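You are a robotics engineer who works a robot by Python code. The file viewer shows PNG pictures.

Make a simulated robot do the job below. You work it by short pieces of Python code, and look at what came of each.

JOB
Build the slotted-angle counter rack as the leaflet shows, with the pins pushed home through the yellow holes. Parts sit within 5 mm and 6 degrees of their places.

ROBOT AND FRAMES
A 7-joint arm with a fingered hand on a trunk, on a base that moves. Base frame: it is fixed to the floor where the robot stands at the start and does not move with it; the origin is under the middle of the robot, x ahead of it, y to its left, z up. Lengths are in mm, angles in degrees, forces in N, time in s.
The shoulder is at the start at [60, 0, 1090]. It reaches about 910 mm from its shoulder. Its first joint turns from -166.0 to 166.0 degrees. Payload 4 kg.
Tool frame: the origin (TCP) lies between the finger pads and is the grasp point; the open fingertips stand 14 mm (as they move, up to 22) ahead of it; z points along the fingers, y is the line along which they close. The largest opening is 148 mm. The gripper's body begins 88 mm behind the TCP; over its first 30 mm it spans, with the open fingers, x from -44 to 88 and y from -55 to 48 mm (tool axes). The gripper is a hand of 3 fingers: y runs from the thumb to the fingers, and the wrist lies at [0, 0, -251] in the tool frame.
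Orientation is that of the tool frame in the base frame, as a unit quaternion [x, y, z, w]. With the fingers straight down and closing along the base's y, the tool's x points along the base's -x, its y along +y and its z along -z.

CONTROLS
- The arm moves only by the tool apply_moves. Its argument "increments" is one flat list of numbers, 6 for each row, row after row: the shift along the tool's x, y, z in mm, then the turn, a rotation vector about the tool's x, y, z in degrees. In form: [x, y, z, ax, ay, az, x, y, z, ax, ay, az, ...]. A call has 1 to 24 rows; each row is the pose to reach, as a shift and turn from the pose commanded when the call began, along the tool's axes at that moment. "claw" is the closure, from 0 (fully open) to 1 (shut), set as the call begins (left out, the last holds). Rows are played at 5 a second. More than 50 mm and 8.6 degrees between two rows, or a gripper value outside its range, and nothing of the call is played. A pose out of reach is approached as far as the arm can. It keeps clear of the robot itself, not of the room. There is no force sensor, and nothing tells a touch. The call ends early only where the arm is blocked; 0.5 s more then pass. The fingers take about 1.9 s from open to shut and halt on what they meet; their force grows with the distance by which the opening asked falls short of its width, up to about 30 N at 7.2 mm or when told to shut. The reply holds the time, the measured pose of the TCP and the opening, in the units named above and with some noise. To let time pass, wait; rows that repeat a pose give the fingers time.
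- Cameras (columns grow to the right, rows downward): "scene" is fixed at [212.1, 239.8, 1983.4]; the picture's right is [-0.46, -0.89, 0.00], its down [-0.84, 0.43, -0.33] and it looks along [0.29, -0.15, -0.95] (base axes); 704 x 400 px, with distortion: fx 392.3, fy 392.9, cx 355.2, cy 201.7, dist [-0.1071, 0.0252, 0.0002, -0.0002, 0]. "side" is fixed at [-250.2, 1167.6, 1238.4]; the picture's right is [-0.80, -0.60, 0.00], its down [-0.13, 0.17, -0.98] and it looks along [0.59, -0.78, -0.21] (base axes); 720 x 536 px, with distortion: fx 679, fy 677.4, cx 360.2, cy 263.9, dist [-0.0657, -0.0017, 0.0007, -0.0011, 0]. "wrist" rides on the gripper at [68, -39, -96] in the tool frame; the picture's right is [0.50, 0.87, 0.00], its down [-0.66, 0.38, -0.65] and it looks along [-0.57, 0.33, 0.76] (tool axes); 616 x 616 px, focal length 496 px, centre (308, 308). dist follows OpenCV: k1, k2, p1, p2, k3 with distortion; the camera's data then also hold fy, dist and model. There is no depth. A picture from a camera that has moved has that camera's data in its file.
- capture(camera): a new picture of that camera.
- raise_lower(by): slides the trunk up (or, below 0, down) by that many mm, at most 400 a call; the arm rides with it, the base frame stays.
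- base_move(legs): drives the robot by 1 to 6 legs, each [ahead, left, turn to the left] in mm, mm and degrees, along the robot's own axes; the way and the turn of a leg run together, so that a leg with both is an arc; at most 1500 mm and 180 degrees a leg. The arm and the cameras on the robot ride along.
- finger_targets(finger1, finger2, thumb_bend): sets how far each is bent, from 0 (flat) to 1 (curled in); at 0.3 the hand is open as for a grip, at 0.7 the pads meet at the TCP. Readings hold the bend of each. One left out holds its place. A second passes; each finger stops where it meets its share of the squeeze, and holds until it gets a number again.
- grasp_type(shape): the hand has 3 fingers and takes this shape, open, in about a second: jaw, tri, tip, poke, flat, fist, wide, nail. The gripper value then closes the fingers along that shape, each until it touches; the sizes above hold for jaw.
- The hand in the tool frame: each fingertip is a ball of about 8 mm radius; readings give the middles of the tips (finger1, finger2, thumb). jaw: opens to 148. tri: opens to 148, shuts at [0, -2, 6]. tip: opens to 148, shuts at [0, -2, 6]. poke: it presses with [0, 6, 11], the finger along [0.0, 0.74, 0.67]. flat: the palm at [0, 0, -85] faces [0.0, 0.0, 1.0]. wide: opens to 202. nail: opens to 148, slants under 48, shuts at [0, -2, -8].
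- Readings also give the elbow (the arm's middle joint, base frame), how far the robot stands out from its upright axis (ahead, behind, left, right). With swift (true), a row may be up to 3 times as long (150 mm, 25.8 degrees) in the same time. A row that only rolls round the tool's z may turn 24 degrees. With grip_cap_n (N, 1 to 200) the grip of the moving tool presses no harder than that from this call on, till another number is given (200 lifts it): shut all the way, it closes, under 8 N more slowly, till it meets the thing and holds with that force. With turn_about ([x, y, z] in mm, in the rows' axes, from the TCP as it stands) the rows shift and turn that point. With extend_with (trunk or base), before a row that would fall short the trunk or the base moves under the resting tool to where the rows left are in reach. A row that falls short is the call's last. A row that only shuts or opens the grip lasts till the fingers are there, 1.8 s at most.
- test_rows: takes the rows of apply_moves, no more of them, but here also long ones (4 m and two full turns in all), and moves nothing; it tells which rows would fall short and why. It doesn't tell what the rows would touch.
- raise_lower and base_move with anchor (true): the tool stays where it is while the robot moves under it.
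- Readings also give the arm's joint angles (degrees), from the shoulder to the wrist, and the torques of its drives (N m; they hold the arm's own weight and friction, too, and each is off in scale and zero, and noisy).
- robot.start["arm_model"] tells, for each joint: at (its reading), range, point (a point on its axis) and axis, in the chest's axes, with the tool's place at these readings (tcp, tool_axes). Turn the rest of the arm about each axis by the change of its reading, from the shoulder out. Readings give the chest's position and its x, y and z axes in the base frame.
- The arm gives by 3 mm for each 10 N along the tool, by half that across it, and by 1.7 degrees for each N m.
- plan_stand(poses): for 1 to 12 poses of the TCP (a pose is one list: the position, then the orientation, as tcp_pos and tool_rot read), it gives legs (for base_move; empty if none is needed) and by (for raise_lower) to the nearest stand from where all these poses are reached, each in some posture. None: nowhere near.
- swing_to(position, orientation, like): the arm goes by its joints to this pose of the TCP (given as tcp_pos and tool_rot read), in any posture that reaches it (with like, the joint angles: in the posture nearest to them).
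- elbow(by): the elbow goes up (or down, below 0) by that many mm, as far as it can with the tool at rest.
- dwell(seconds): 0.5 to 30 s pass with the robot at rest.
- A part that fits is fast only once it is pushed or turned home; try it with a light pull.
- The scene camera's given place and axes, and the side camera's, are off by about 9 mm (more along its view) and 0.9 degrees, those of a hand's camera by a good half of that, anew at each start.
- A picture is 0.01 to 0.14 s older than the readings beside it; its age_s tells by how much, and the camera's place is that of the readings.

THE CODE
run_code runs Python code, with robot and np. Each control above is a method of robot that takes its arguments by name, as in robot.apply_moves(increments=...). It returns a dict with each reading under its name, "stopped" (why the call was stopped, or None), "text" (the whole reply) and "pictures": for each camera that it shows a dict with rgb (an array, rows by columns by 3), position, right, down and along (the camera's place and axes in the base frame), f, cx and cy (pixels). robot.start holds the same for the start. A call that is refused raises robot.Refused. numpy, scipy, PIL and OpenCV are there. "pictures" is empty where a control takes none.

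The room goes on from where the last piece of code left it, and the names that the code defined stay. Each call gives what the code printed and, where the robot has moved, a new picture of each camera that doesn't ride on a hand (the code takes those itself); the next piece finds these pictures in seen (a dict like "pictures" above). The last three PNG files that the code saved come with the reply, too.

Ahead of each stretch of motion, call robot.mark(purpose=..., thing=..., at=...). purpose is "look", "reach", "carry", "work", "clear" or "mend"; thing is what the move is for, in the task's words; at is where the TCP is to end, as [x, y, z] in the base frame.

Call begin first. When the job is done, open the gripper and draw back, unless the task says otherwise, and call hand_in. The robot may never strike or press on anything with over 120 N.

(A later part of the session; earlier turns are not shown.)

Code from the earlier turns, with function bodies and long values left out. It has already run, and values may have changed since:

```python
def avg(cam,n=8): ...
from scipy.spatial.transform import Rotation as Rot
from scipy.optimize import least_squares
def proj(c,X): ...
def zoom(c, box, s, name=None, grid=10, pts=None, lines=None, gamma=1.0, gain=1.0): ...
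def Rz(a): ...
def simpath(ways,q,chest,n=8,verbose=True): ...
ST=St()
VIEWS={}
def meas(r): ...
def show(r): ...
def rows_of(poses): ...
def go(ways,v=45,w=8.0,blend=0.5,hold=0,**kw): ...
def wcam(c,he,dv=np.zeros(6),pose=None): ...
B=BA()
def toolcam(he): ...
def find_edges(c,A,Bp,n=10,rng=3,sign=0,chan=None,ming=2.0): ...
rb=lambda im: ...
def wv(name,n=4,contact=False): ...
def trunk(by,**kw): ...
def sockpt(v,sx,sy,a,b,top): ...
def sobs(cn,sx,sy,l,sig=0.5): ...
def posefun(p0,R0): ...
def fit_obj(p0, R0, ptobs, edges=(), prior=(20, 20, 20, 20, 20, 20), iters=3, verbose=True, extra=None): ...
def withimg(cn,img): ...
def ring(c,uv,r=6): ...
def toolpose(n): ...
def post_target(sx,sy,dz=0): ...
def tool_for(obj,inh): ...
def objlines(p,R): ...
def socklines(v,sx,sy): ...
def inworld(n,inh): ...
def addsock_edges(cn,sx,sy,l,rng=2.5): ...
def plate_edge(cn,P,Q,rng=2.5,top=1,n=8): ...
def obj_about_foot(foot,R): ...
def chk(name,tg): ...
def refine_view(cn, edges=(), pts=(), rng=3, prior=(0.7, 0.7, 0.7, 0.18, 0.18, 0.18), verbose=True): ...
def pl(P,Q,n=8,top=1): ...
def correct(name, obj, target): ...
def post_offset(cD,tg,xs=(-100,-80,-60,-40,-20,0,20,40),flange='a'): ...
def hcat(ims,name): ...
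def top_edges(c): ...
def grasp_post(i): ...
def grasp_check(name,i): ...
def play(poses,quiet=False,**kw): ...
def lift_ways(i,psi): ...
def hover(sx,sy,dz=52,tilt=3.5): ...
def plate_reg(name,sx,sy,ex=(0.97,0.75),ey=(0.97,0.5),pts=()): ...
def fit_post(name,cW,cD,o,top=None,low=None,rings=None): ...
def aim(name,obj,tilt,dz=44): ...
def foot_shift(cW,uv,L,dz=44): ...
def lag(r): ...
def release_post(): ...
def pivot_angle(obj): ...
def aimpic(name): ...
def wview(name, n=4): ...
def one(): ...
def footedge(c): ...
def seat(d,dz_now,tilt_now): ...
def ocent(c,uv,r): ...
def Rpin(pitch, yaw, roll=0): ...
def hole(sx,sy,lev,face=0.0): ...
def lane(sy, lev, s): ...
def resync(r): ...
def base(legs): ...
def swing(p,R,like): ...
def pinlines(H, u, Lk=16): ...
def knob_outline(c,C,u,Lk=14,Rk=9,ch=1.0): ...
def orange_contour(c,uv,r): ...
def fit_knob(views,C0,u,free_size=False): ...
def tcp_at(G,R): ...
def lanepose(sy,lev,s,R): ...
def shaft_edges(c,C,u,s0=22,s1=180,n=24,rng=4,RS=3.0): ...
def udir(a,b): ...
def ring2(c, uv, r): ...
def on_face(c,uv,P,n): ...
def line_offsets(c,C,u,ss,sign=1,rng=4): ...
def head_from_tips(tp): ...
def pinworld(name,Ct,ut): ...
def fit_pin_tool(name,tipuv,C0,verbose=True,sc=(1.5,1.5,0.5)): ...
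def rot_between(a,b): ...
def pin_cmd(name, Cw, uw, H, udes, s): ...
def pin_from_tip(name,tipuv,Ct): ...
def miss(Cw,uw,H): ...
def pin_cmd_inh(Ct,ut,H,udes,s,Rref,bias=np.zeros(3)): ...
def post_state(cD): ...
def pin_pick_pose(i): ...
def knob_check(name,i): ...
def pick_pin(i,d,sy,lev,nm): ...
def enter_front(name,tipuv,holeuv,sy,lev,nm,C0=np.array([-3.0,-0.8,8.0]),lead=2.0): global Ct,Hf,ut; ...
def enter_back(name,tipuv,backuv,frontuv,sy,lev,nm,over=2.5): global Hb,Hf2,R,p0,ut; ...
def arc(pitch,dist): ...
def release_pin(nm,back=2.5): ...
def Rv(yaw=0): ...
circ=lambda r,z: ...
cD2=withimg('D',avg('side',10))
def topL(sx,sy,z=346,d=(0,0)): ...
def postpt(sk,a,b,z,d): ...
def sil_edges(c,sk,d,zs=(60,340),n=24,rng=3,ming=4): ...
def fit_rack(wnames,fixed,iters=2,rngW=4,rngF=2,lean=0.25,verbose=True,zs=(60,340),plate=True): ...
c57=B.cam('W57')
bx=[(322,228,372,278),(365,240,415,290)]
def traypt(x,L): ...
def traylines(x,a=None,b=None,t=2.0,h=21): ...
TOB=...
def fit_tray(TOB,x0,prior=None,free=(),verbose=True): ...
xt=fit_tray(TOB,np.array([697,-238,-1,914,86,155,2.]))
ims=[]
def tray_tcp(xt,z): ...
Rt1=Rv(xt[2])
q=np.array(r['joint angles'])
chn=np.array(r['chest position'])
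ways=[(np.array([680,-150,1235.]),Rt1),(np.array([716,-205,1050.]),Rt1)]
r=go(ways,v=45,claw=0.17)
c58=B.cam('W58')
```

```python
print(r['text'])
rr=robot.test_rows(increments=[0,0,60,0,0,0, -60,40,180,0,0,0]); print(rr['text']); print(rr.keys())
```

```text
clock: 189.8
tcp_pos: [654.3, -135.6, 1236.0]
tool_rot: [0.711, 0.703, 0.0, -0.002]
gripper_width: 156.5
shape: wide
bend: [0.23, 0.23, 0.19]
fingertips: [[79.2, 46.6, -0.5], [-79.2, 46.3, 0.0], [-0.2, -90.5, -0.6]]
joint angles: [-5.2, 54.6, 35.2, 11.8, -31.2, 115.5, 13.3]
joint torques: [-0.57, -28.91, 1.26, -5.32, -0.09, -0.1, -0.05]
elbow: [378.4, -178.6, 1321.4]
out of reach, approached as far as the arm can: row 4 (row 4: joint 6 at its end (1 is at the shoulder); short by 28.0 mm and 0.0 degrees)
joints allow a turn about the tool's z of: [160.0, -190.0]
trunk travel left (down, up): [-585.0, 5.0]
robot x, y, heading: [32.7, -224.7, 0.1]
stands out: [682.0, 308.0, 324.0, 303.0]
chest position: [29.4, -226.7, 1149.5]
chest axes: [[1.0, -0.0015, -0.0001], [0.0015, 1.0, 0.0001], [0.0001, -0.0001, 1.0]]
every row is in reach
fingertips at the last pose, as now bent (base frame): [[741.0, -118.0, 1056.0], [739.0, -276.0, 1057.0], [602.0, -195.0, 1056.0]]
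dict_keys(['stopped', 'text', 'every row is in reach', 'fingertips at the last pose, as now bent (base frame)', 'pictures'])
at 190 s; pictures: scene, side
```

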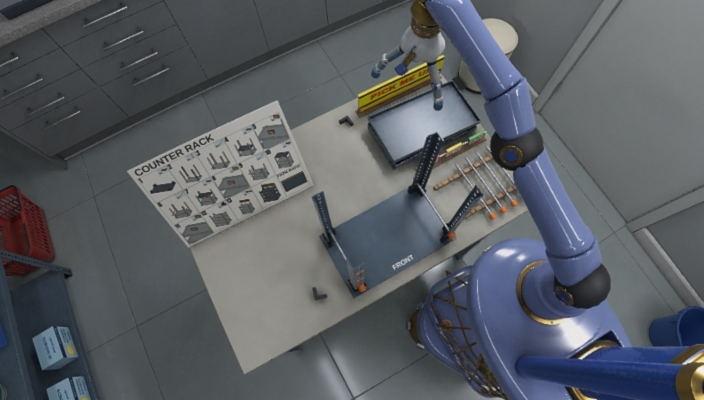

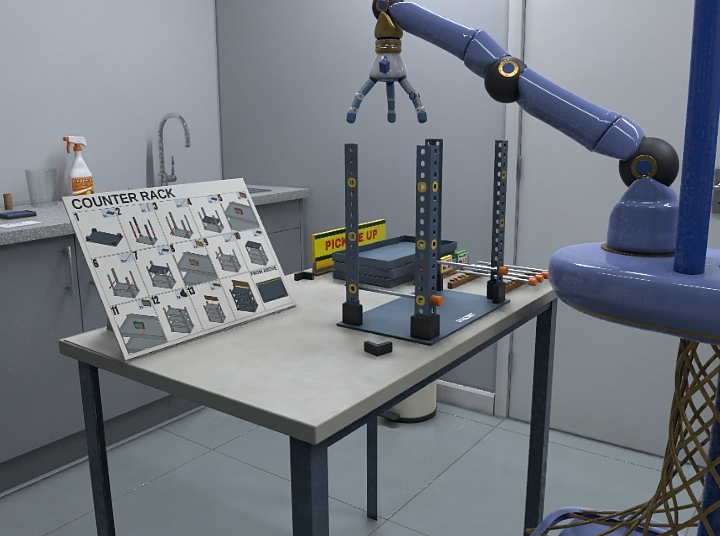

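```python
resync(r)
VIEWS['W58']['cmd']=(ST.p.copy(),ST.R.copy()); VIEWS['W58']['tcp']=VIEWS['W58']['rd']
def play(poses,quiet=False,check=True,**kw):
    r=None; n=len(poses); k=-(-n//24); cuts=[round(n*j/k) for j in range(k+1)]
    if check:
        idx=sorted(set(np.round(np.linspace(0,n-1,min(n,24))).astype(int)))
        tr=robot.test_rows(increments=rows_of([poses[i] for i in idx]))
        if 'every row is in reach' not in tr['text']:
            print(tr['text']); raise RuntimeError('not in reach; nothing moved')
    for a,b in zip(cuts[:-1],cuts[1:]):
        ch_=poses[a:b]
        r=robot.apply_moves(increments=rows_of(ch_),**kw)
        ST.p,ST.R=np.array(ch_[-1][0],float),ch_[-1][1]; ST.last=r
        kw.pop('claw',None)
        if not quiet or r['stopped']: show(r)
        if r['stopped'] or 'out of reach' in r['text']:
            print(r['text']); resync(r); raise RuntimeError('stopped')
    return r
r=go([(np.array([680,-165,1160.]),Rt1),(np.array([718,-215,1020.]),Rt1)],v=45); print(r['fingertips'],r['elbow'])
wv('W59',n=6); c59=B.cam('W59')
zoom(c59,(0,0,616,616),2,'a.png',grid=50,lines=traylines(xt,t=2.2),gamma=0.7)
zoom(B.cam('W58'),(0,0,616,616),2,'b.png',grid=50,lines=traylines(xt,t=2.2),gamma=0.7)
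```

```text
t=191.8 stop=None tcp=[ 718.2 -215.4 1019.5] err=[ 0.2 -0.4 -0.5] rot_err=[-0.16 -0.32 -0.47] w=167.8 q=[  9.  60.  27.  44. -24.  80.  11.]
[[79.2, 46.6, -0.5], [-79.2, 46.3, 0.0], [0.0, -92.1, 0.2]] [392.9, -255.5, 1291.0]
settled after 3 captures 2.0
at 192 s; pictures: scene, side, a.png, b.png
```

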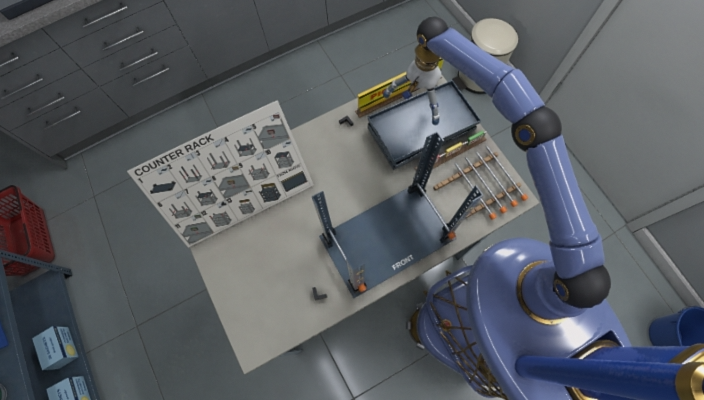

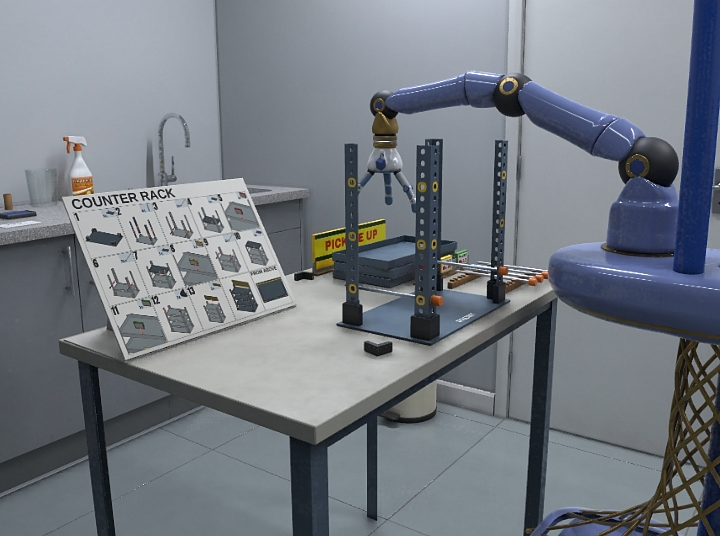

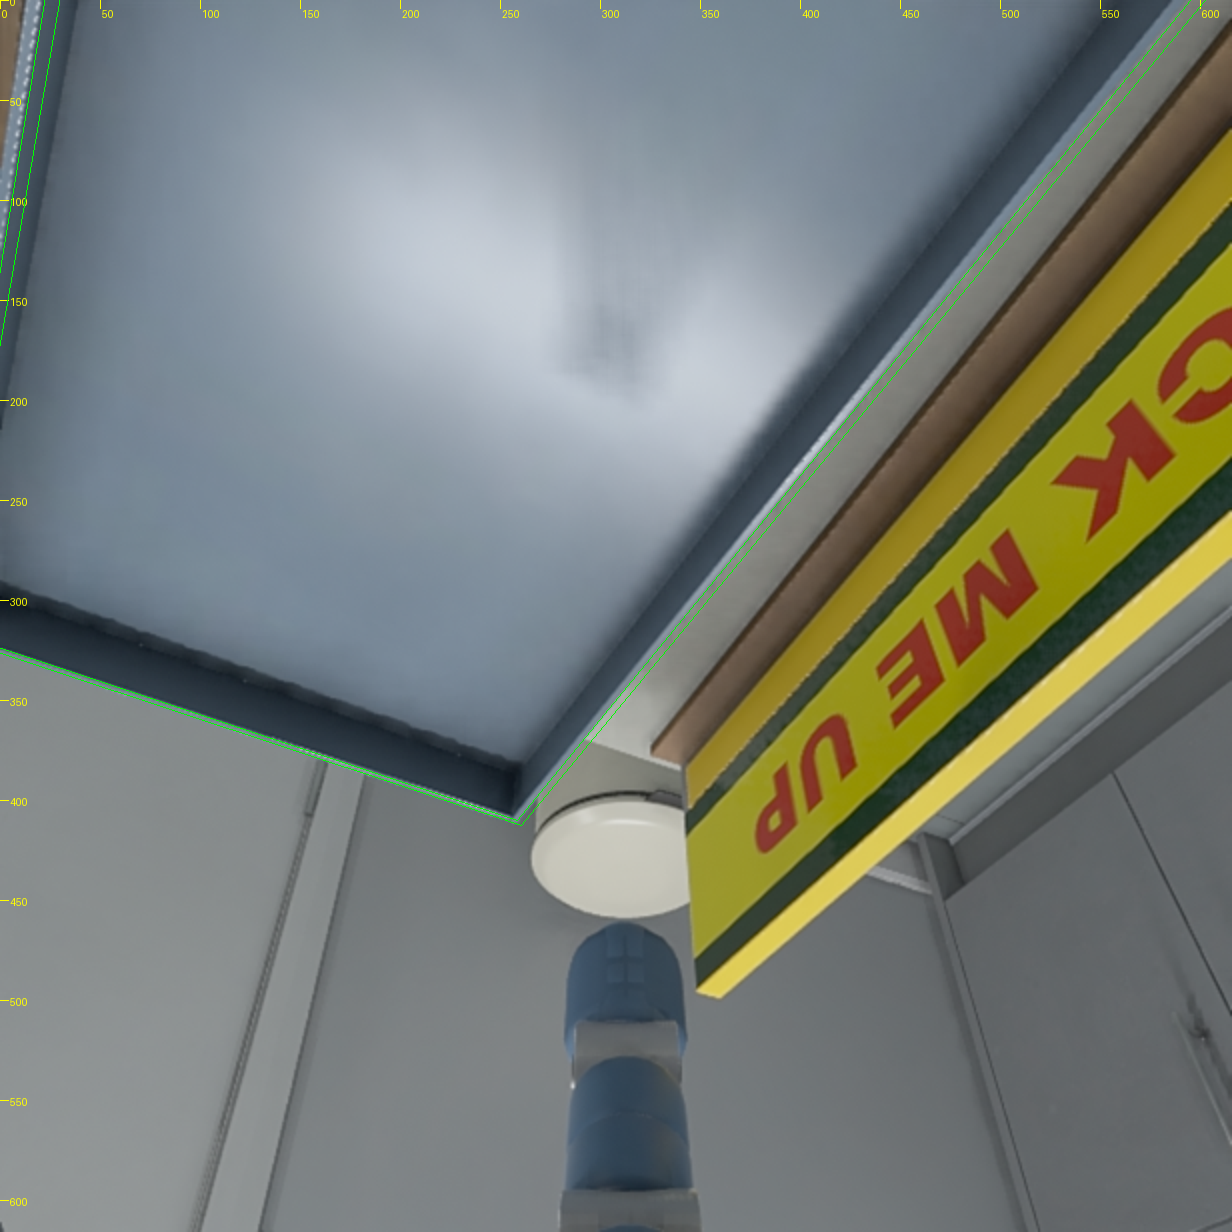

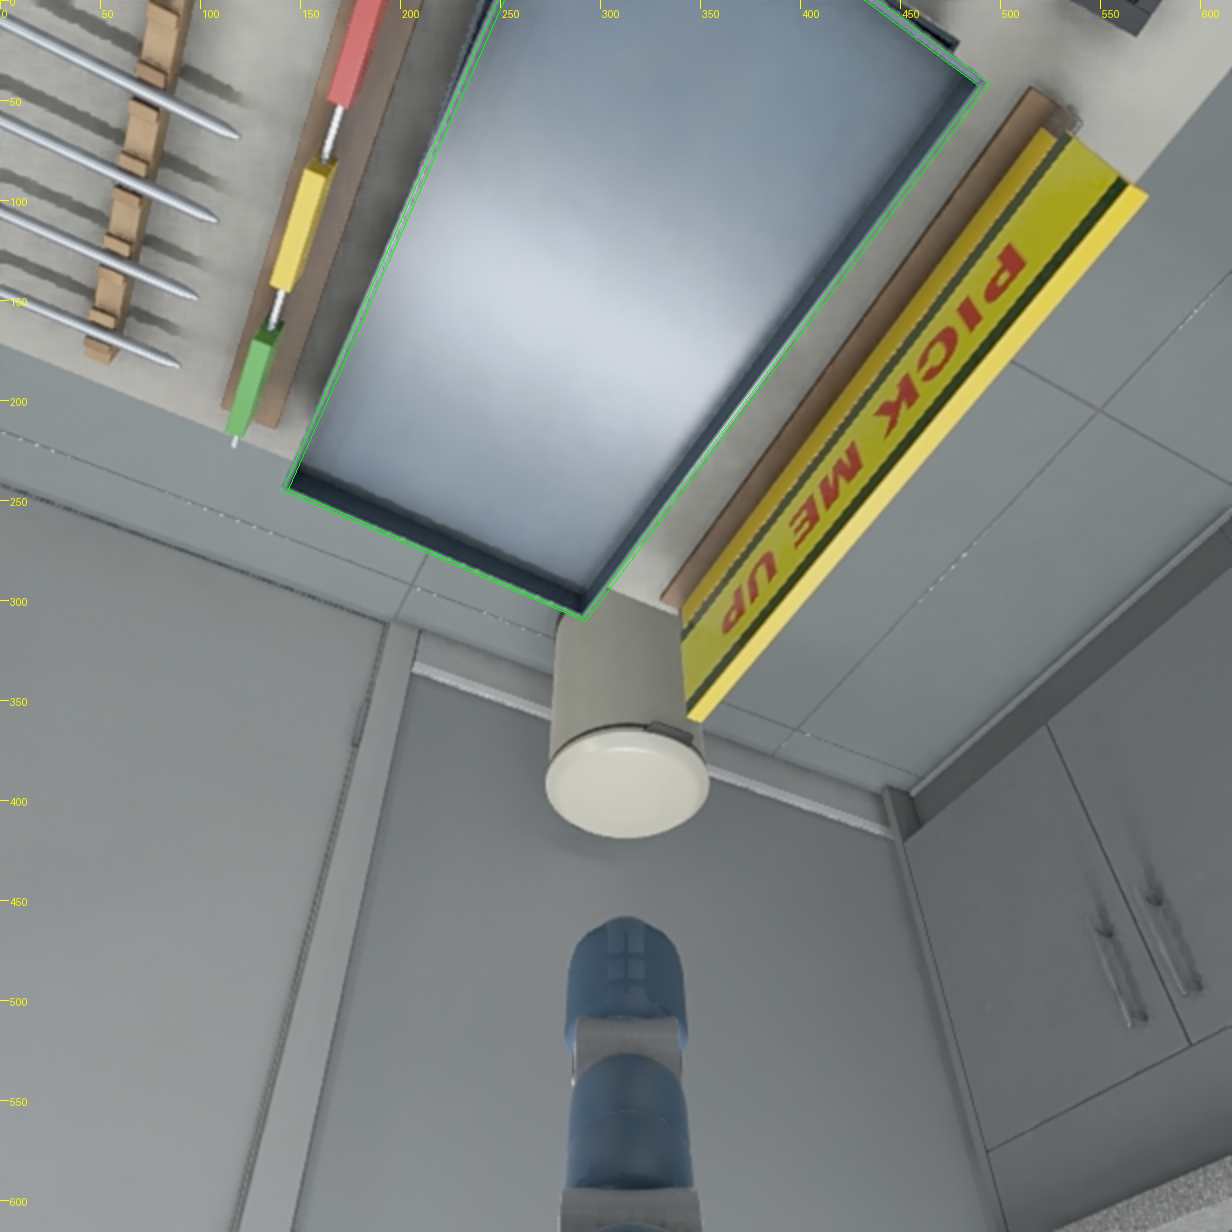

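```python
print(VIEWS['W59']['ps'])
ims=[zoom(c59,(235,365,285,420),14,None,grid=5,gamma=0.5),zoom(c59,(520,10,580,65),14,None,grid=5,gamma=0.6),zoom(c59,(0,20,40,75),14,None,grid=5,gamma=0.6)]
hcat(ims,'a.png')
c58=B.cam('W58')
ims=[zoom(c58,(128,220,168,260),14,None,grid=5,gamma=0.5),zoom(c58,(270,280,310,320),14,None,grid=5,gamma=0.5),zoom(c58,(460,20,500,60),14,None,grid=5,gamma=0.6)]
hcat(ims,'b.png')
```

```text
[[ 680.4 -146.8 1117.4]
 [ 680.4 -146.8 1117.4]
 [ 680.4 -146.8 1117.4]
 [ 680.4 -146.8 1117.4]
 [ 680.4 -146.8 1117.4]
 [ 680.4 -146.8 1117.4]]
at 192 s; pictures: b.png
```

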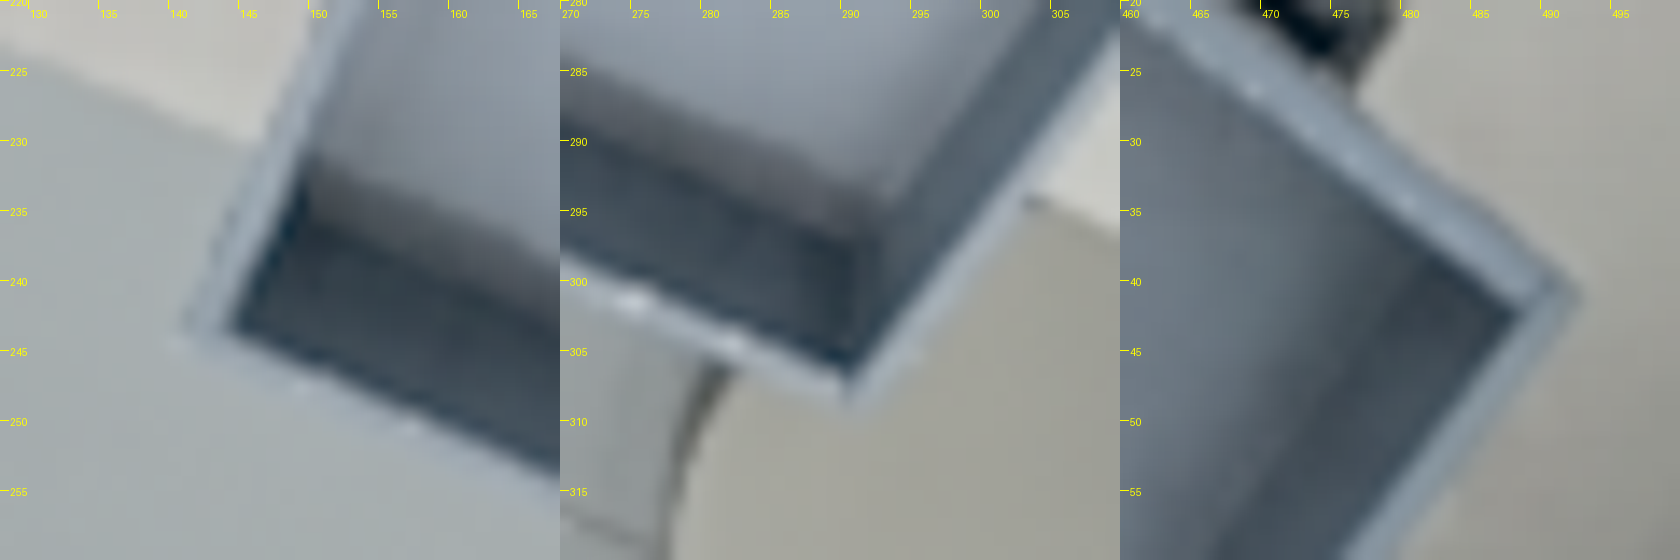

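```python
TOB+=[('W58',(-1,-1),0,(141.0,244.4)),('W58',(-1,-1),1,(144.2,243.4)),('W58',(1,-1),0,(290.7,309.1)),('W58',(1,-1),1,(290.4,306.9)),('W58',(1,1),0,(492.7,41.9)),('W58',(1,1),1,(488.7,42.4)),('W59',(1,-1),1,(257.0,409.3))]
def rim_edges(c,x,rng=1.2,n=30,ming=3):
    E=[]
    for inner in(0,1):
        for s0,s1 in[((-1,-1),(1,-1)),((1,-1),(1,1)),((1,1),(-1,1)),((-1,1),(-1,-1))]:
            f_=lambda s:np.array([s[0]*(x[4]-inner*x[6]),s[1]*(x[5]-inner*x[6]),0])
            A_,B_=traypt(x,[f_(s0),f_(s1)]); A2,B2=A_+(B_-A_)*.03,A_+(B_-A_)*.97
            # walking counter-clockwise seen from above; rim is bright
            f=find_edges(c,A2,B2,n,rng,sign=(1 if inner else -1),ming=ming)
            if len(f)>3: E.append((inner,s0,s1,np.array([.03+.94*k[0] for k in f]),np.array([k[1] for k in f]),np.array([k[2] for k in f])))
    return E
def fit_tray2(x0,views,TOB=(),prior=None,rngs=(3,1.2),vp=(.7,.7,.7,.15,.15,.15),verbose=True):
    X=np.r_[x0[:7],np.concatenate([B.v['v'+n] for n in views])]
    cam=lambda X,n:wcam(VIEWS[n],B.v['he'],X[7+6*views.index(n):13+6*views.index(n)]) if n in views else B.cam(n)
    for rg in rngs:
        E={n:rim_edges(cam(X,n),X,rg) for n in views} if rg else {}
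        def res(X,det=False):
            o=[X[7:]/np.tile(vp,len(views))]; cams={n:cam(X,n) for n in set(views)|{t[0] for t in TOB}}
            if prior is not None: o.append((X[:7]-x0[:7])/np.array(prior))
            for n,s,inner,uv in TOB: o.append((proj(cams[n],traypt(X,[s[0]*(X[4]-inner*X[6]),s[1]*(X[5]-inner*X[6]),0]))[0]-uv)/(0.4 if n in views else 1.0))
            for n in E:
                for inner,s0,s1,t,P,N in E[n]:
                    f_=lambda s:np.array([s[0]*(X[4]-inner*X[6]),s[1]*(X[5]-inner*X[6]),0])
                    A_,B_=traypt(X,[f_(s0),f_(s1)]); e=((proj(cams[n],A_+(B_-A_)*t[:,None])-P)*N).sum(1); o.append(e/0.7)
                    if det: print(n,inner,s0,len(e),np.median(e).round(2),end=' | ')
            return np.concatenate(o)
        r=least_squares(res,X,loss='cauchy',f_scale=1.0); X=r.x
    if verbose: res(X,True)
    print('\ntray',X[:7],'sd',np.sqrt(np.diag(np.linalg.inv(r.jac.T@r.jac)))[:7])
    for i,n in enumerate(views): B.v['v'+n]=X[7+6*i:13+6*i].copy(); print(n,B.v['v'+n])
    return X[:7]
xt=fit_tray2(xt,['W57','W58','W59'],TOB,prior=[9,9,9,0.7,9,9,9],rngs=(0,2.5,1.2))
c59=B.cam('W59')
fl=[traypt(xt,[[-xt[4]+xt[6],-xt[5]+xt[6],-d],[xt[4]-xt[6],-xt[5]+xt[6],-d],[xt[4]-xt[6],0,-d]]) for d in(18,20)]
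a=zoom(c59,(225,355,295,420),12,None,grid=5,gamma=0.5,lines=traylines(xt,t=xt[6])+fl); b=zoom(c59,(520,0,590,65),12,None,grid=5,gamma=0.6,lines=traylines(xt,t=xt[6])+[traypt(xt,[[xt[4]-xt[6],-100,-d],[xt[4]-xt[6],60,-d]]) for d in(18,20)])
hcat([a,b],'a.png')
```

```text
W57 0 (-1, -1) 5 -1.08 | W57 0 (1, -1) 22 -0.33 | W57 0 (1, 1) 30 -0.07 | W57 0 (-1, 1) 30 -0.08 | W57 1 (-1, -1) 30 0.07 | W57 1 (1, -1) 30 0.22 | W57 1 (1, 1) 19 -0.01 | W57 1 (-1, 1) 30 0.1 | W58 0 (-1, -1) 12 -0.41 | W58 0 (1, -1) 20 -0.1 | W58 0 (-1, 1) 19 0.16 | W58 1 (-1, -1) 30 0.07 | W58 1 (1, -1) 30 0.03 | W58 1 (1, 1) 9 -0.09 | W58 1 (-1, 1) 23 -0.13 | W59 0 (-1, -1) 15 -0.21 | W59 0 (1, -1) 16 0.35 | W59 1 (-1, -1) 27 0.09 | W59 1 (1, -1) 26 -0.14 | 
tray [ 697.76 -239.72   -1.    916.02   85.85  155.64    2.07] sd [0.69 0.91 0.1  0.63 0.2  0.38 0.08]
W57 [-0.14 -0.43 -0.38 -0.    0.24 -0.02]
W58 [-0.21  0.23  0.35 -0.06  0.07  0.02]
W59 [ 0.29  0.02  0.17  0.04 -0.09 -0.09]
at 192 s; pictures: a.png
```

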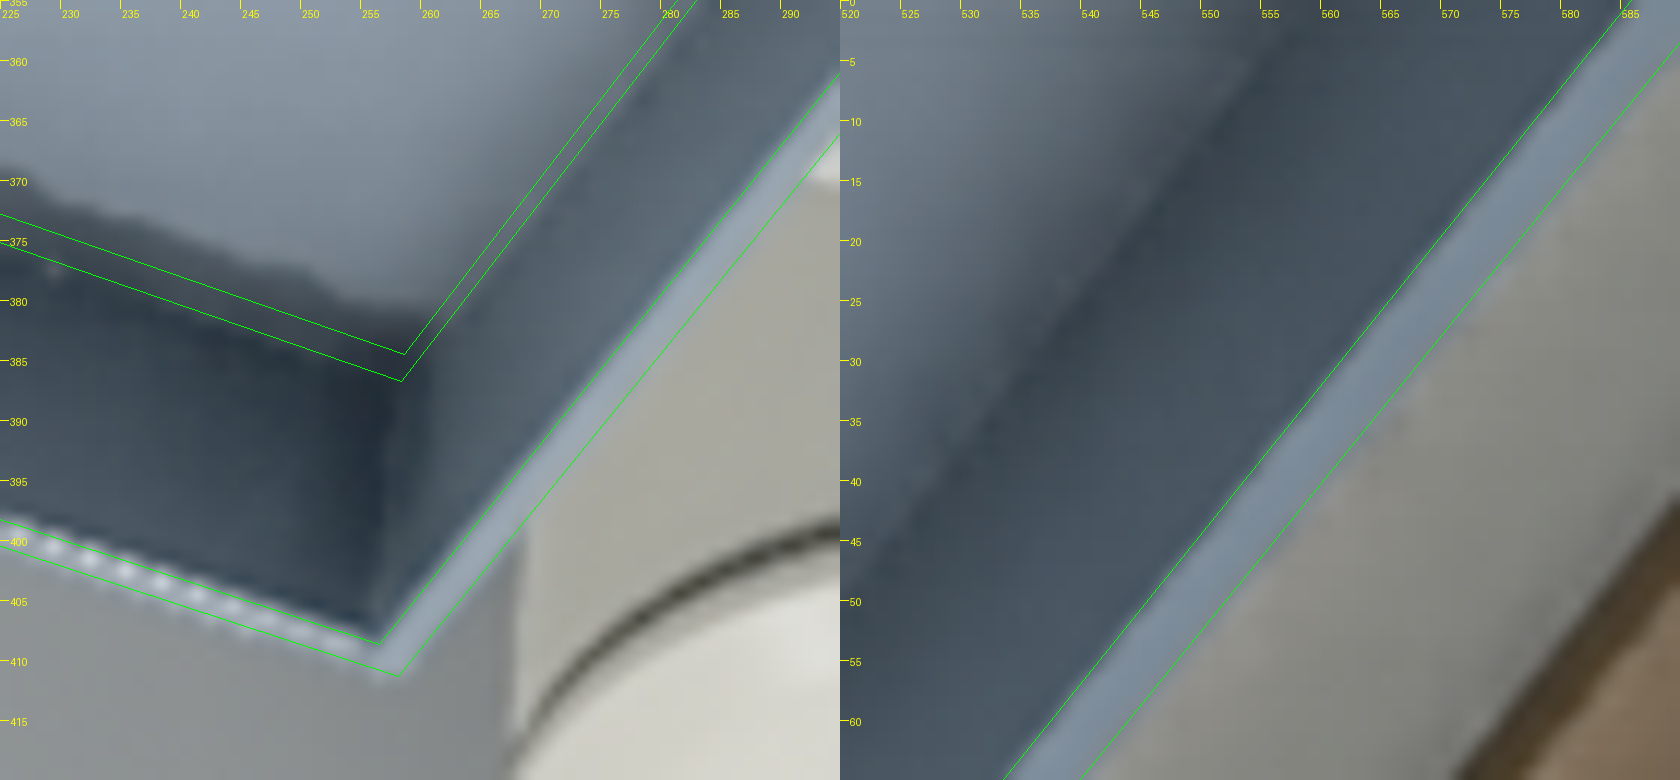

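```python
for d in (16,17,18,19): 
    P=proj(c59,traypt(xt,[[xt[4]-xt[6],-20,-d],[xt[4]-xt[6],20,-d]])); print(d,np.round(P[0,0]+(P[1,0]-P[0,0])*(20-P[0,1])/(P[1,1]-P[0,1]),1),end='; ')
print()
def retrack(frac=0.5):
    # blend the tracked command with the reading (free air only)
    p,R=meas(ST.last); ST.p=ST.p+(p-ST.p)*frac; ST.R=Rot.from_rotvec(Rot.from_matrix(R@ST.R.T).as_rotvec()*frac).as_matrix()@ST.R
p59,R59=toolpose('W59'); print(p59-ST.p,np.degrees(Rot.from_matrix(R59@ST.R.T).as_rotvec()))
ST.p,ST.R=p59.copy(),R59.copy()
Rt1=Rv(xt[2]); zf=xt[3]-17.2
r=go([(tray_tcp(xt,zf+60),Rt1),(tray_tcp(xt,zf+25),Rt1),(tray_tcp(xt,zf+11),Rt1)],v=25,blend=0.3); print(r['fingertips'])
wv('W60',n=4); c60=B.cam('W60')
zoom(c60,(0,0,616,616),2,'a.png',grid=50,lines=[np.concatenate([np.linspace(a,b,20) for a,b in zip(L[:-1],L[1:])])[5:38] for L in traylines(xt,t=xt[6])],gamma=0.7)
```

```text
16 545.1; 17 543.6; 18 542.2; 19 540.8; 
[ 0.39 -0.18 -0.08] [-0.05 -0.25 -0.33]
t=193.3 stop=None tcp=[ 722.6 -241.   910.5] err=[-0.26 -0.85  0.68] rot_err=[-0.16  0.    0.03] w=167.8 q=[ 12.  68.  27.  48. -27.  69.  10.]
[[79.2, 46.6, -0.5], [-79.2, 46.3, 0.0], [0.0, -92.1, 0.2]]
settled after 7 captures 1.8
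at 193 s; pictures: scene, side, a.png
```

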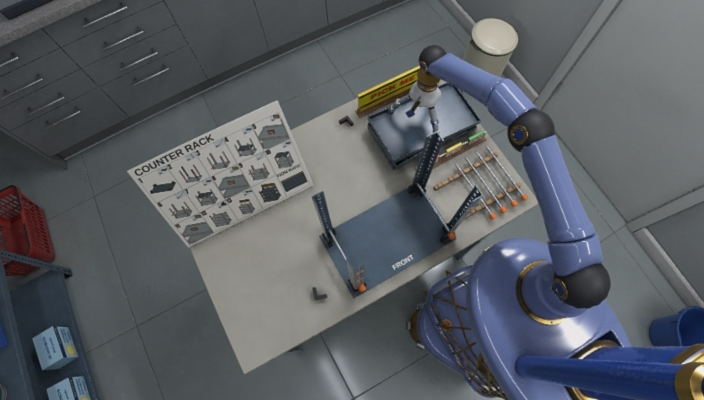

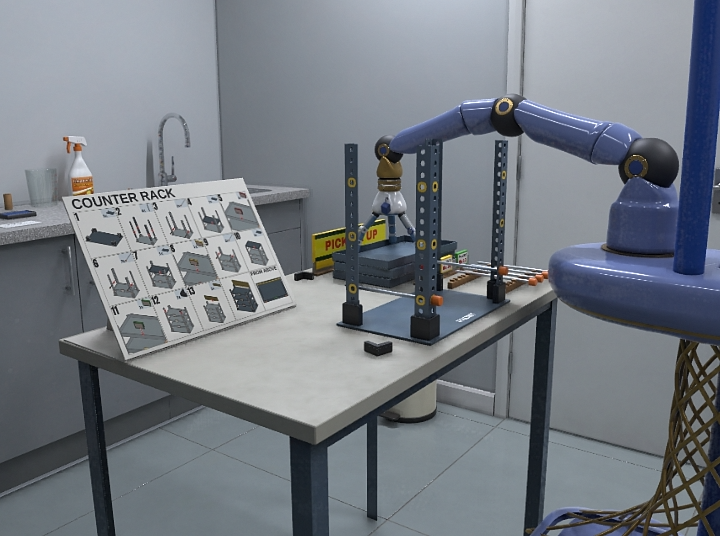

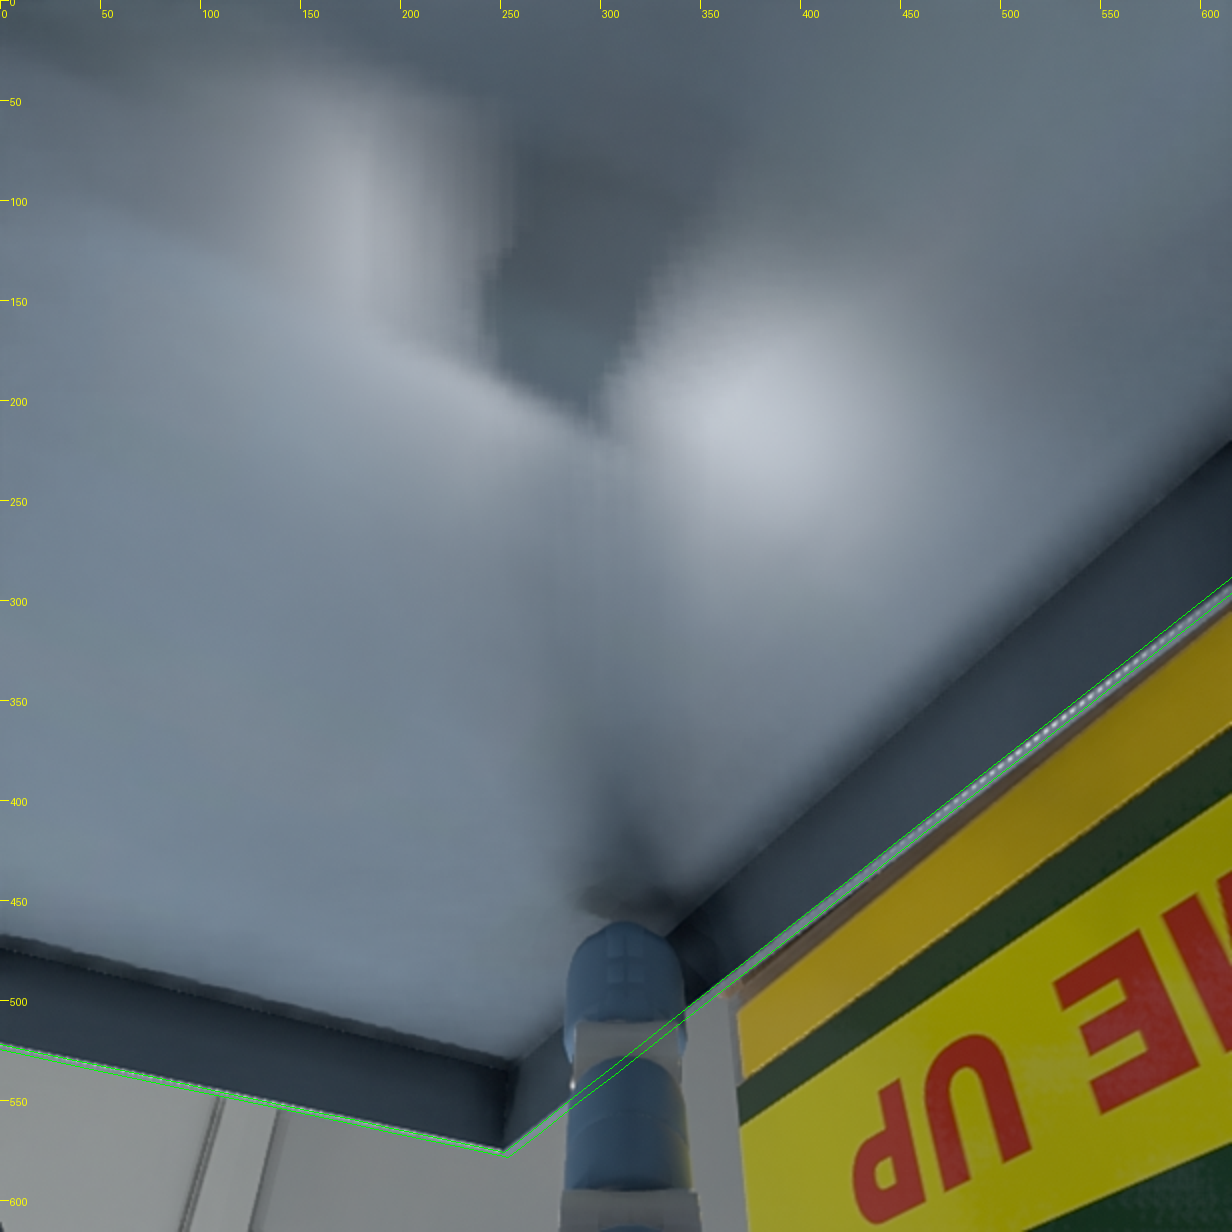

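```python
def wall_depth(c,x,ys=(-60,-20)):
    A_,B_=traypt(x,[[x[4]-x[6],ys[0],-18],[x[4]-x[6],ys[1],-18]])
    f=find_edges(c,A_,B_,8,8,ming=0.5)
    P0=traypt(x,[x[4]-x[6],0,0])[0]; return [round(float(x[3]-on_face(c,k[1],P0,Rz(x[2])[:,0])[2]),1) for k in f]
x60=fit_tray2(xt,['W60'],prior=[.01]*7,rngs=(3,1.2),verbose=False); c60=B.cam('W60')
dep=wall_depth(c60,xt); print(dep)
zf=xt[3]-np.clip(np.median(dep),17,19.5); print('floor',zf)
r=play([(tray_tcp(xt,zf+8),Rt1),(tray_tcp(xt,zf+6.2),Rt1)],claw=0.125); print(r['fingertips'])
r=play([(tray_tcp(xt,zf+4.5),Rt1)]+[(tray_tcp(xt,zf+3.5),Rt1)]*3,claw=0.0); print(r['fingertips'],r['bend'],r['joint torques'])
wv('W61',n=4); c61=B.cam('W61')
def dense(L,n=20): return np.concatenate([np.linspace(a,b,n) for a,b in zip(L[:-1],L[1:])])
zoom(c61,(0,200,616,616),2.5,'a.png',grid=50,lines=[dense(L)[5:33] for L in traylines(xt,t=xt[6])],gamma=0.7)
```

```text
tray [ 697.76 -239.72   -1.    916.02   85.85  155.64    2.07] sd [0.01 0.01 0.01 0.01 0.01 0.01 0.01]
W60 [-0.16  0.01 -0.37 -0.29  0.02  0.05]
[17.4, 17.4, 17.5, 17.5, 17.5, 17.5, 17.5, 17.5]
floor 898.5165527575608
t=194.1 stop=None tcp=[ 723.4 -240.9  904.7] err=[ 0.54 -0.75 -0.02] rot_err=[-0.16 -0.16  0.03] w=175.8 q=[ 12.  68.  27.  48. -27.  68.  10.]
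[[83.2, 47.9, -3.0], [-82.7, 47.8, -2.8], [0.1, -95.8, -3.6]]
t=195.4 stop=None tcp=[ 722.5 -241.8  903. ] err=[-0.36 -1.65  0.98] rot_err=[-0.08  0.08  0.03] w=198.2 q=[ 12.  68.  27.  48. -27.  68.  10.]
[[93.8, 51.3, -9.5], [-93.7, 49.5, -7.7], [0.0, -100.7, -8.9]] [0.08, 0.07, 0.02] [-0.17, -34.23, 2.19, -7.67, -0.13, -0.09, -0.1]
at 195 s; pictures: scene, side, a.png
```

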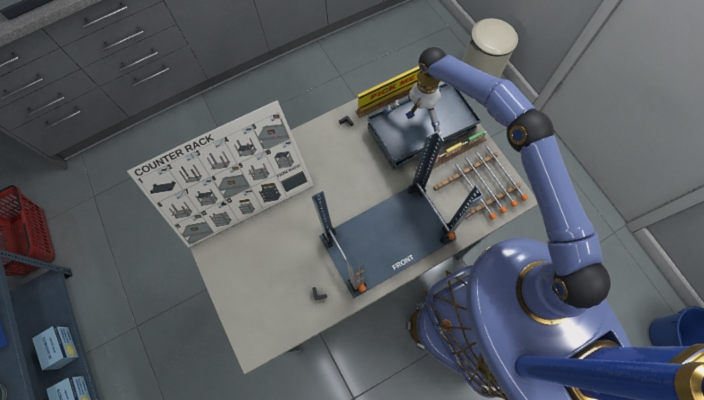

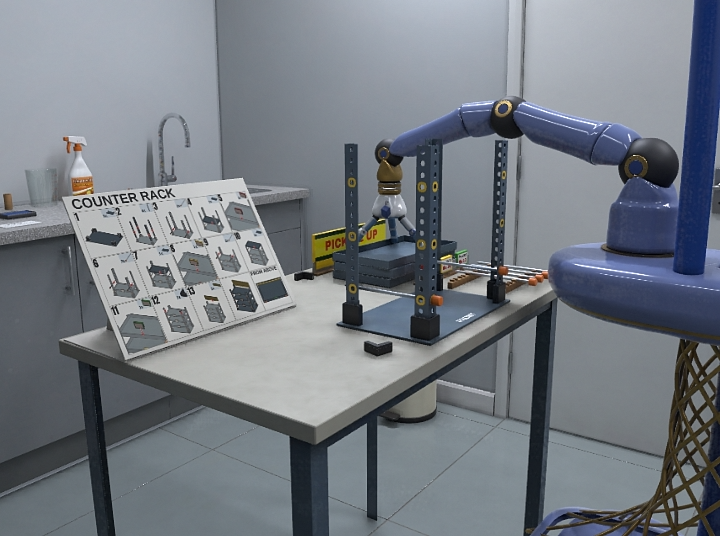

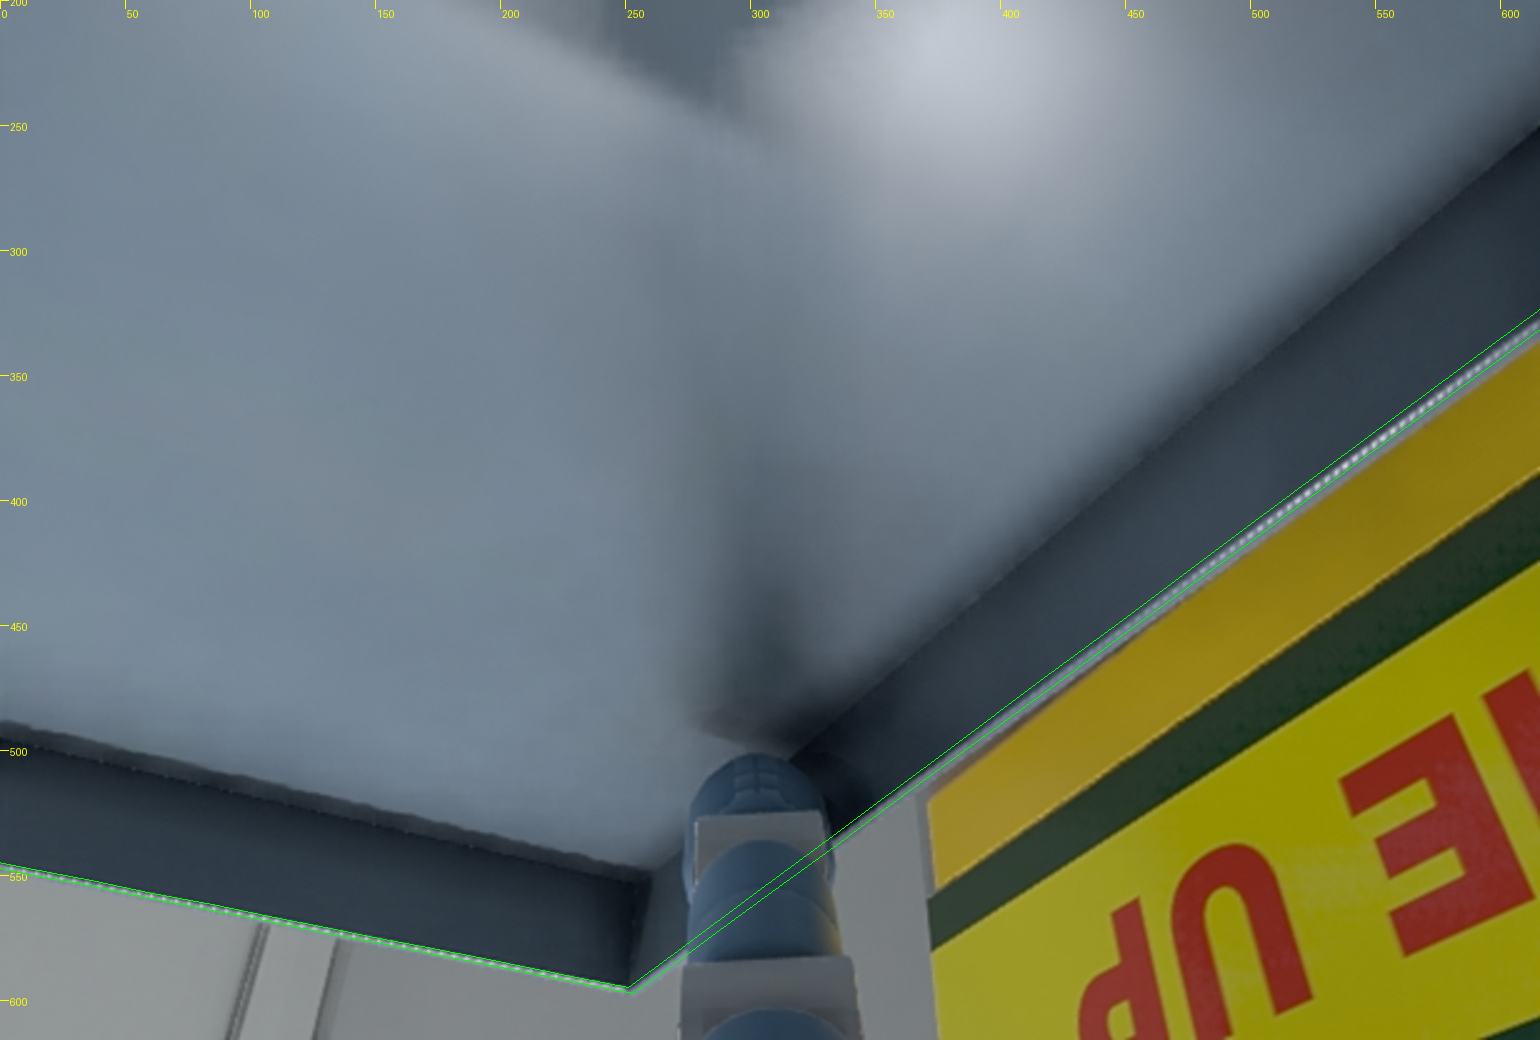

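```python
robot.mark(purpose='carry',thing='first tray',at=[457,39,935])
tq0=np.array(r['joint torques'])
r=go([(tray_tcp(xt,zf+20),Rt1)],v=6); print(r['fingertips'],np.array(r['joint torques'])-tq0)
wv('W62',n=4); c62=B.cam('W62')
def tcam(name):
    c=toolcam(B.v['he']); c['f32']=VIEWS[name]['f32']; c['rgb']=VIEWS[name]['rgb']; return c
a=zoom(c61,(200,400,420,616),4,None,grid=20,gamma=0.7); b=zoom(c62,(200,400,420,616),4,None,grid=20,gamma=0.7); hcat([a,b],'a.png')
zoom(withimg('D',avg('side',4)),(322,200,462,295),10,'b.png',gamma=0.6,grid=10)
```

```text
t=196.7 stop=None tcp=[ 724.  -241.9  918.3] err=[ 1.14 -1.75 -0.22] rot_err=[-0.16 -0.32  0.03] w=198.2 q=[ 12.  67.  27.  48. -27.  69.  10.]
[[95.1, 51.7, -8.5], [-95.0, 49.9, -8.2], [0.0, -100.7, -8.9]] [ 0.5  -1.14  0.35 -1.09  0.23  0.24  0.  ]
settled after 13 captures 1.2
at 197 s; pictures: scene, side, a.png, b.png
```

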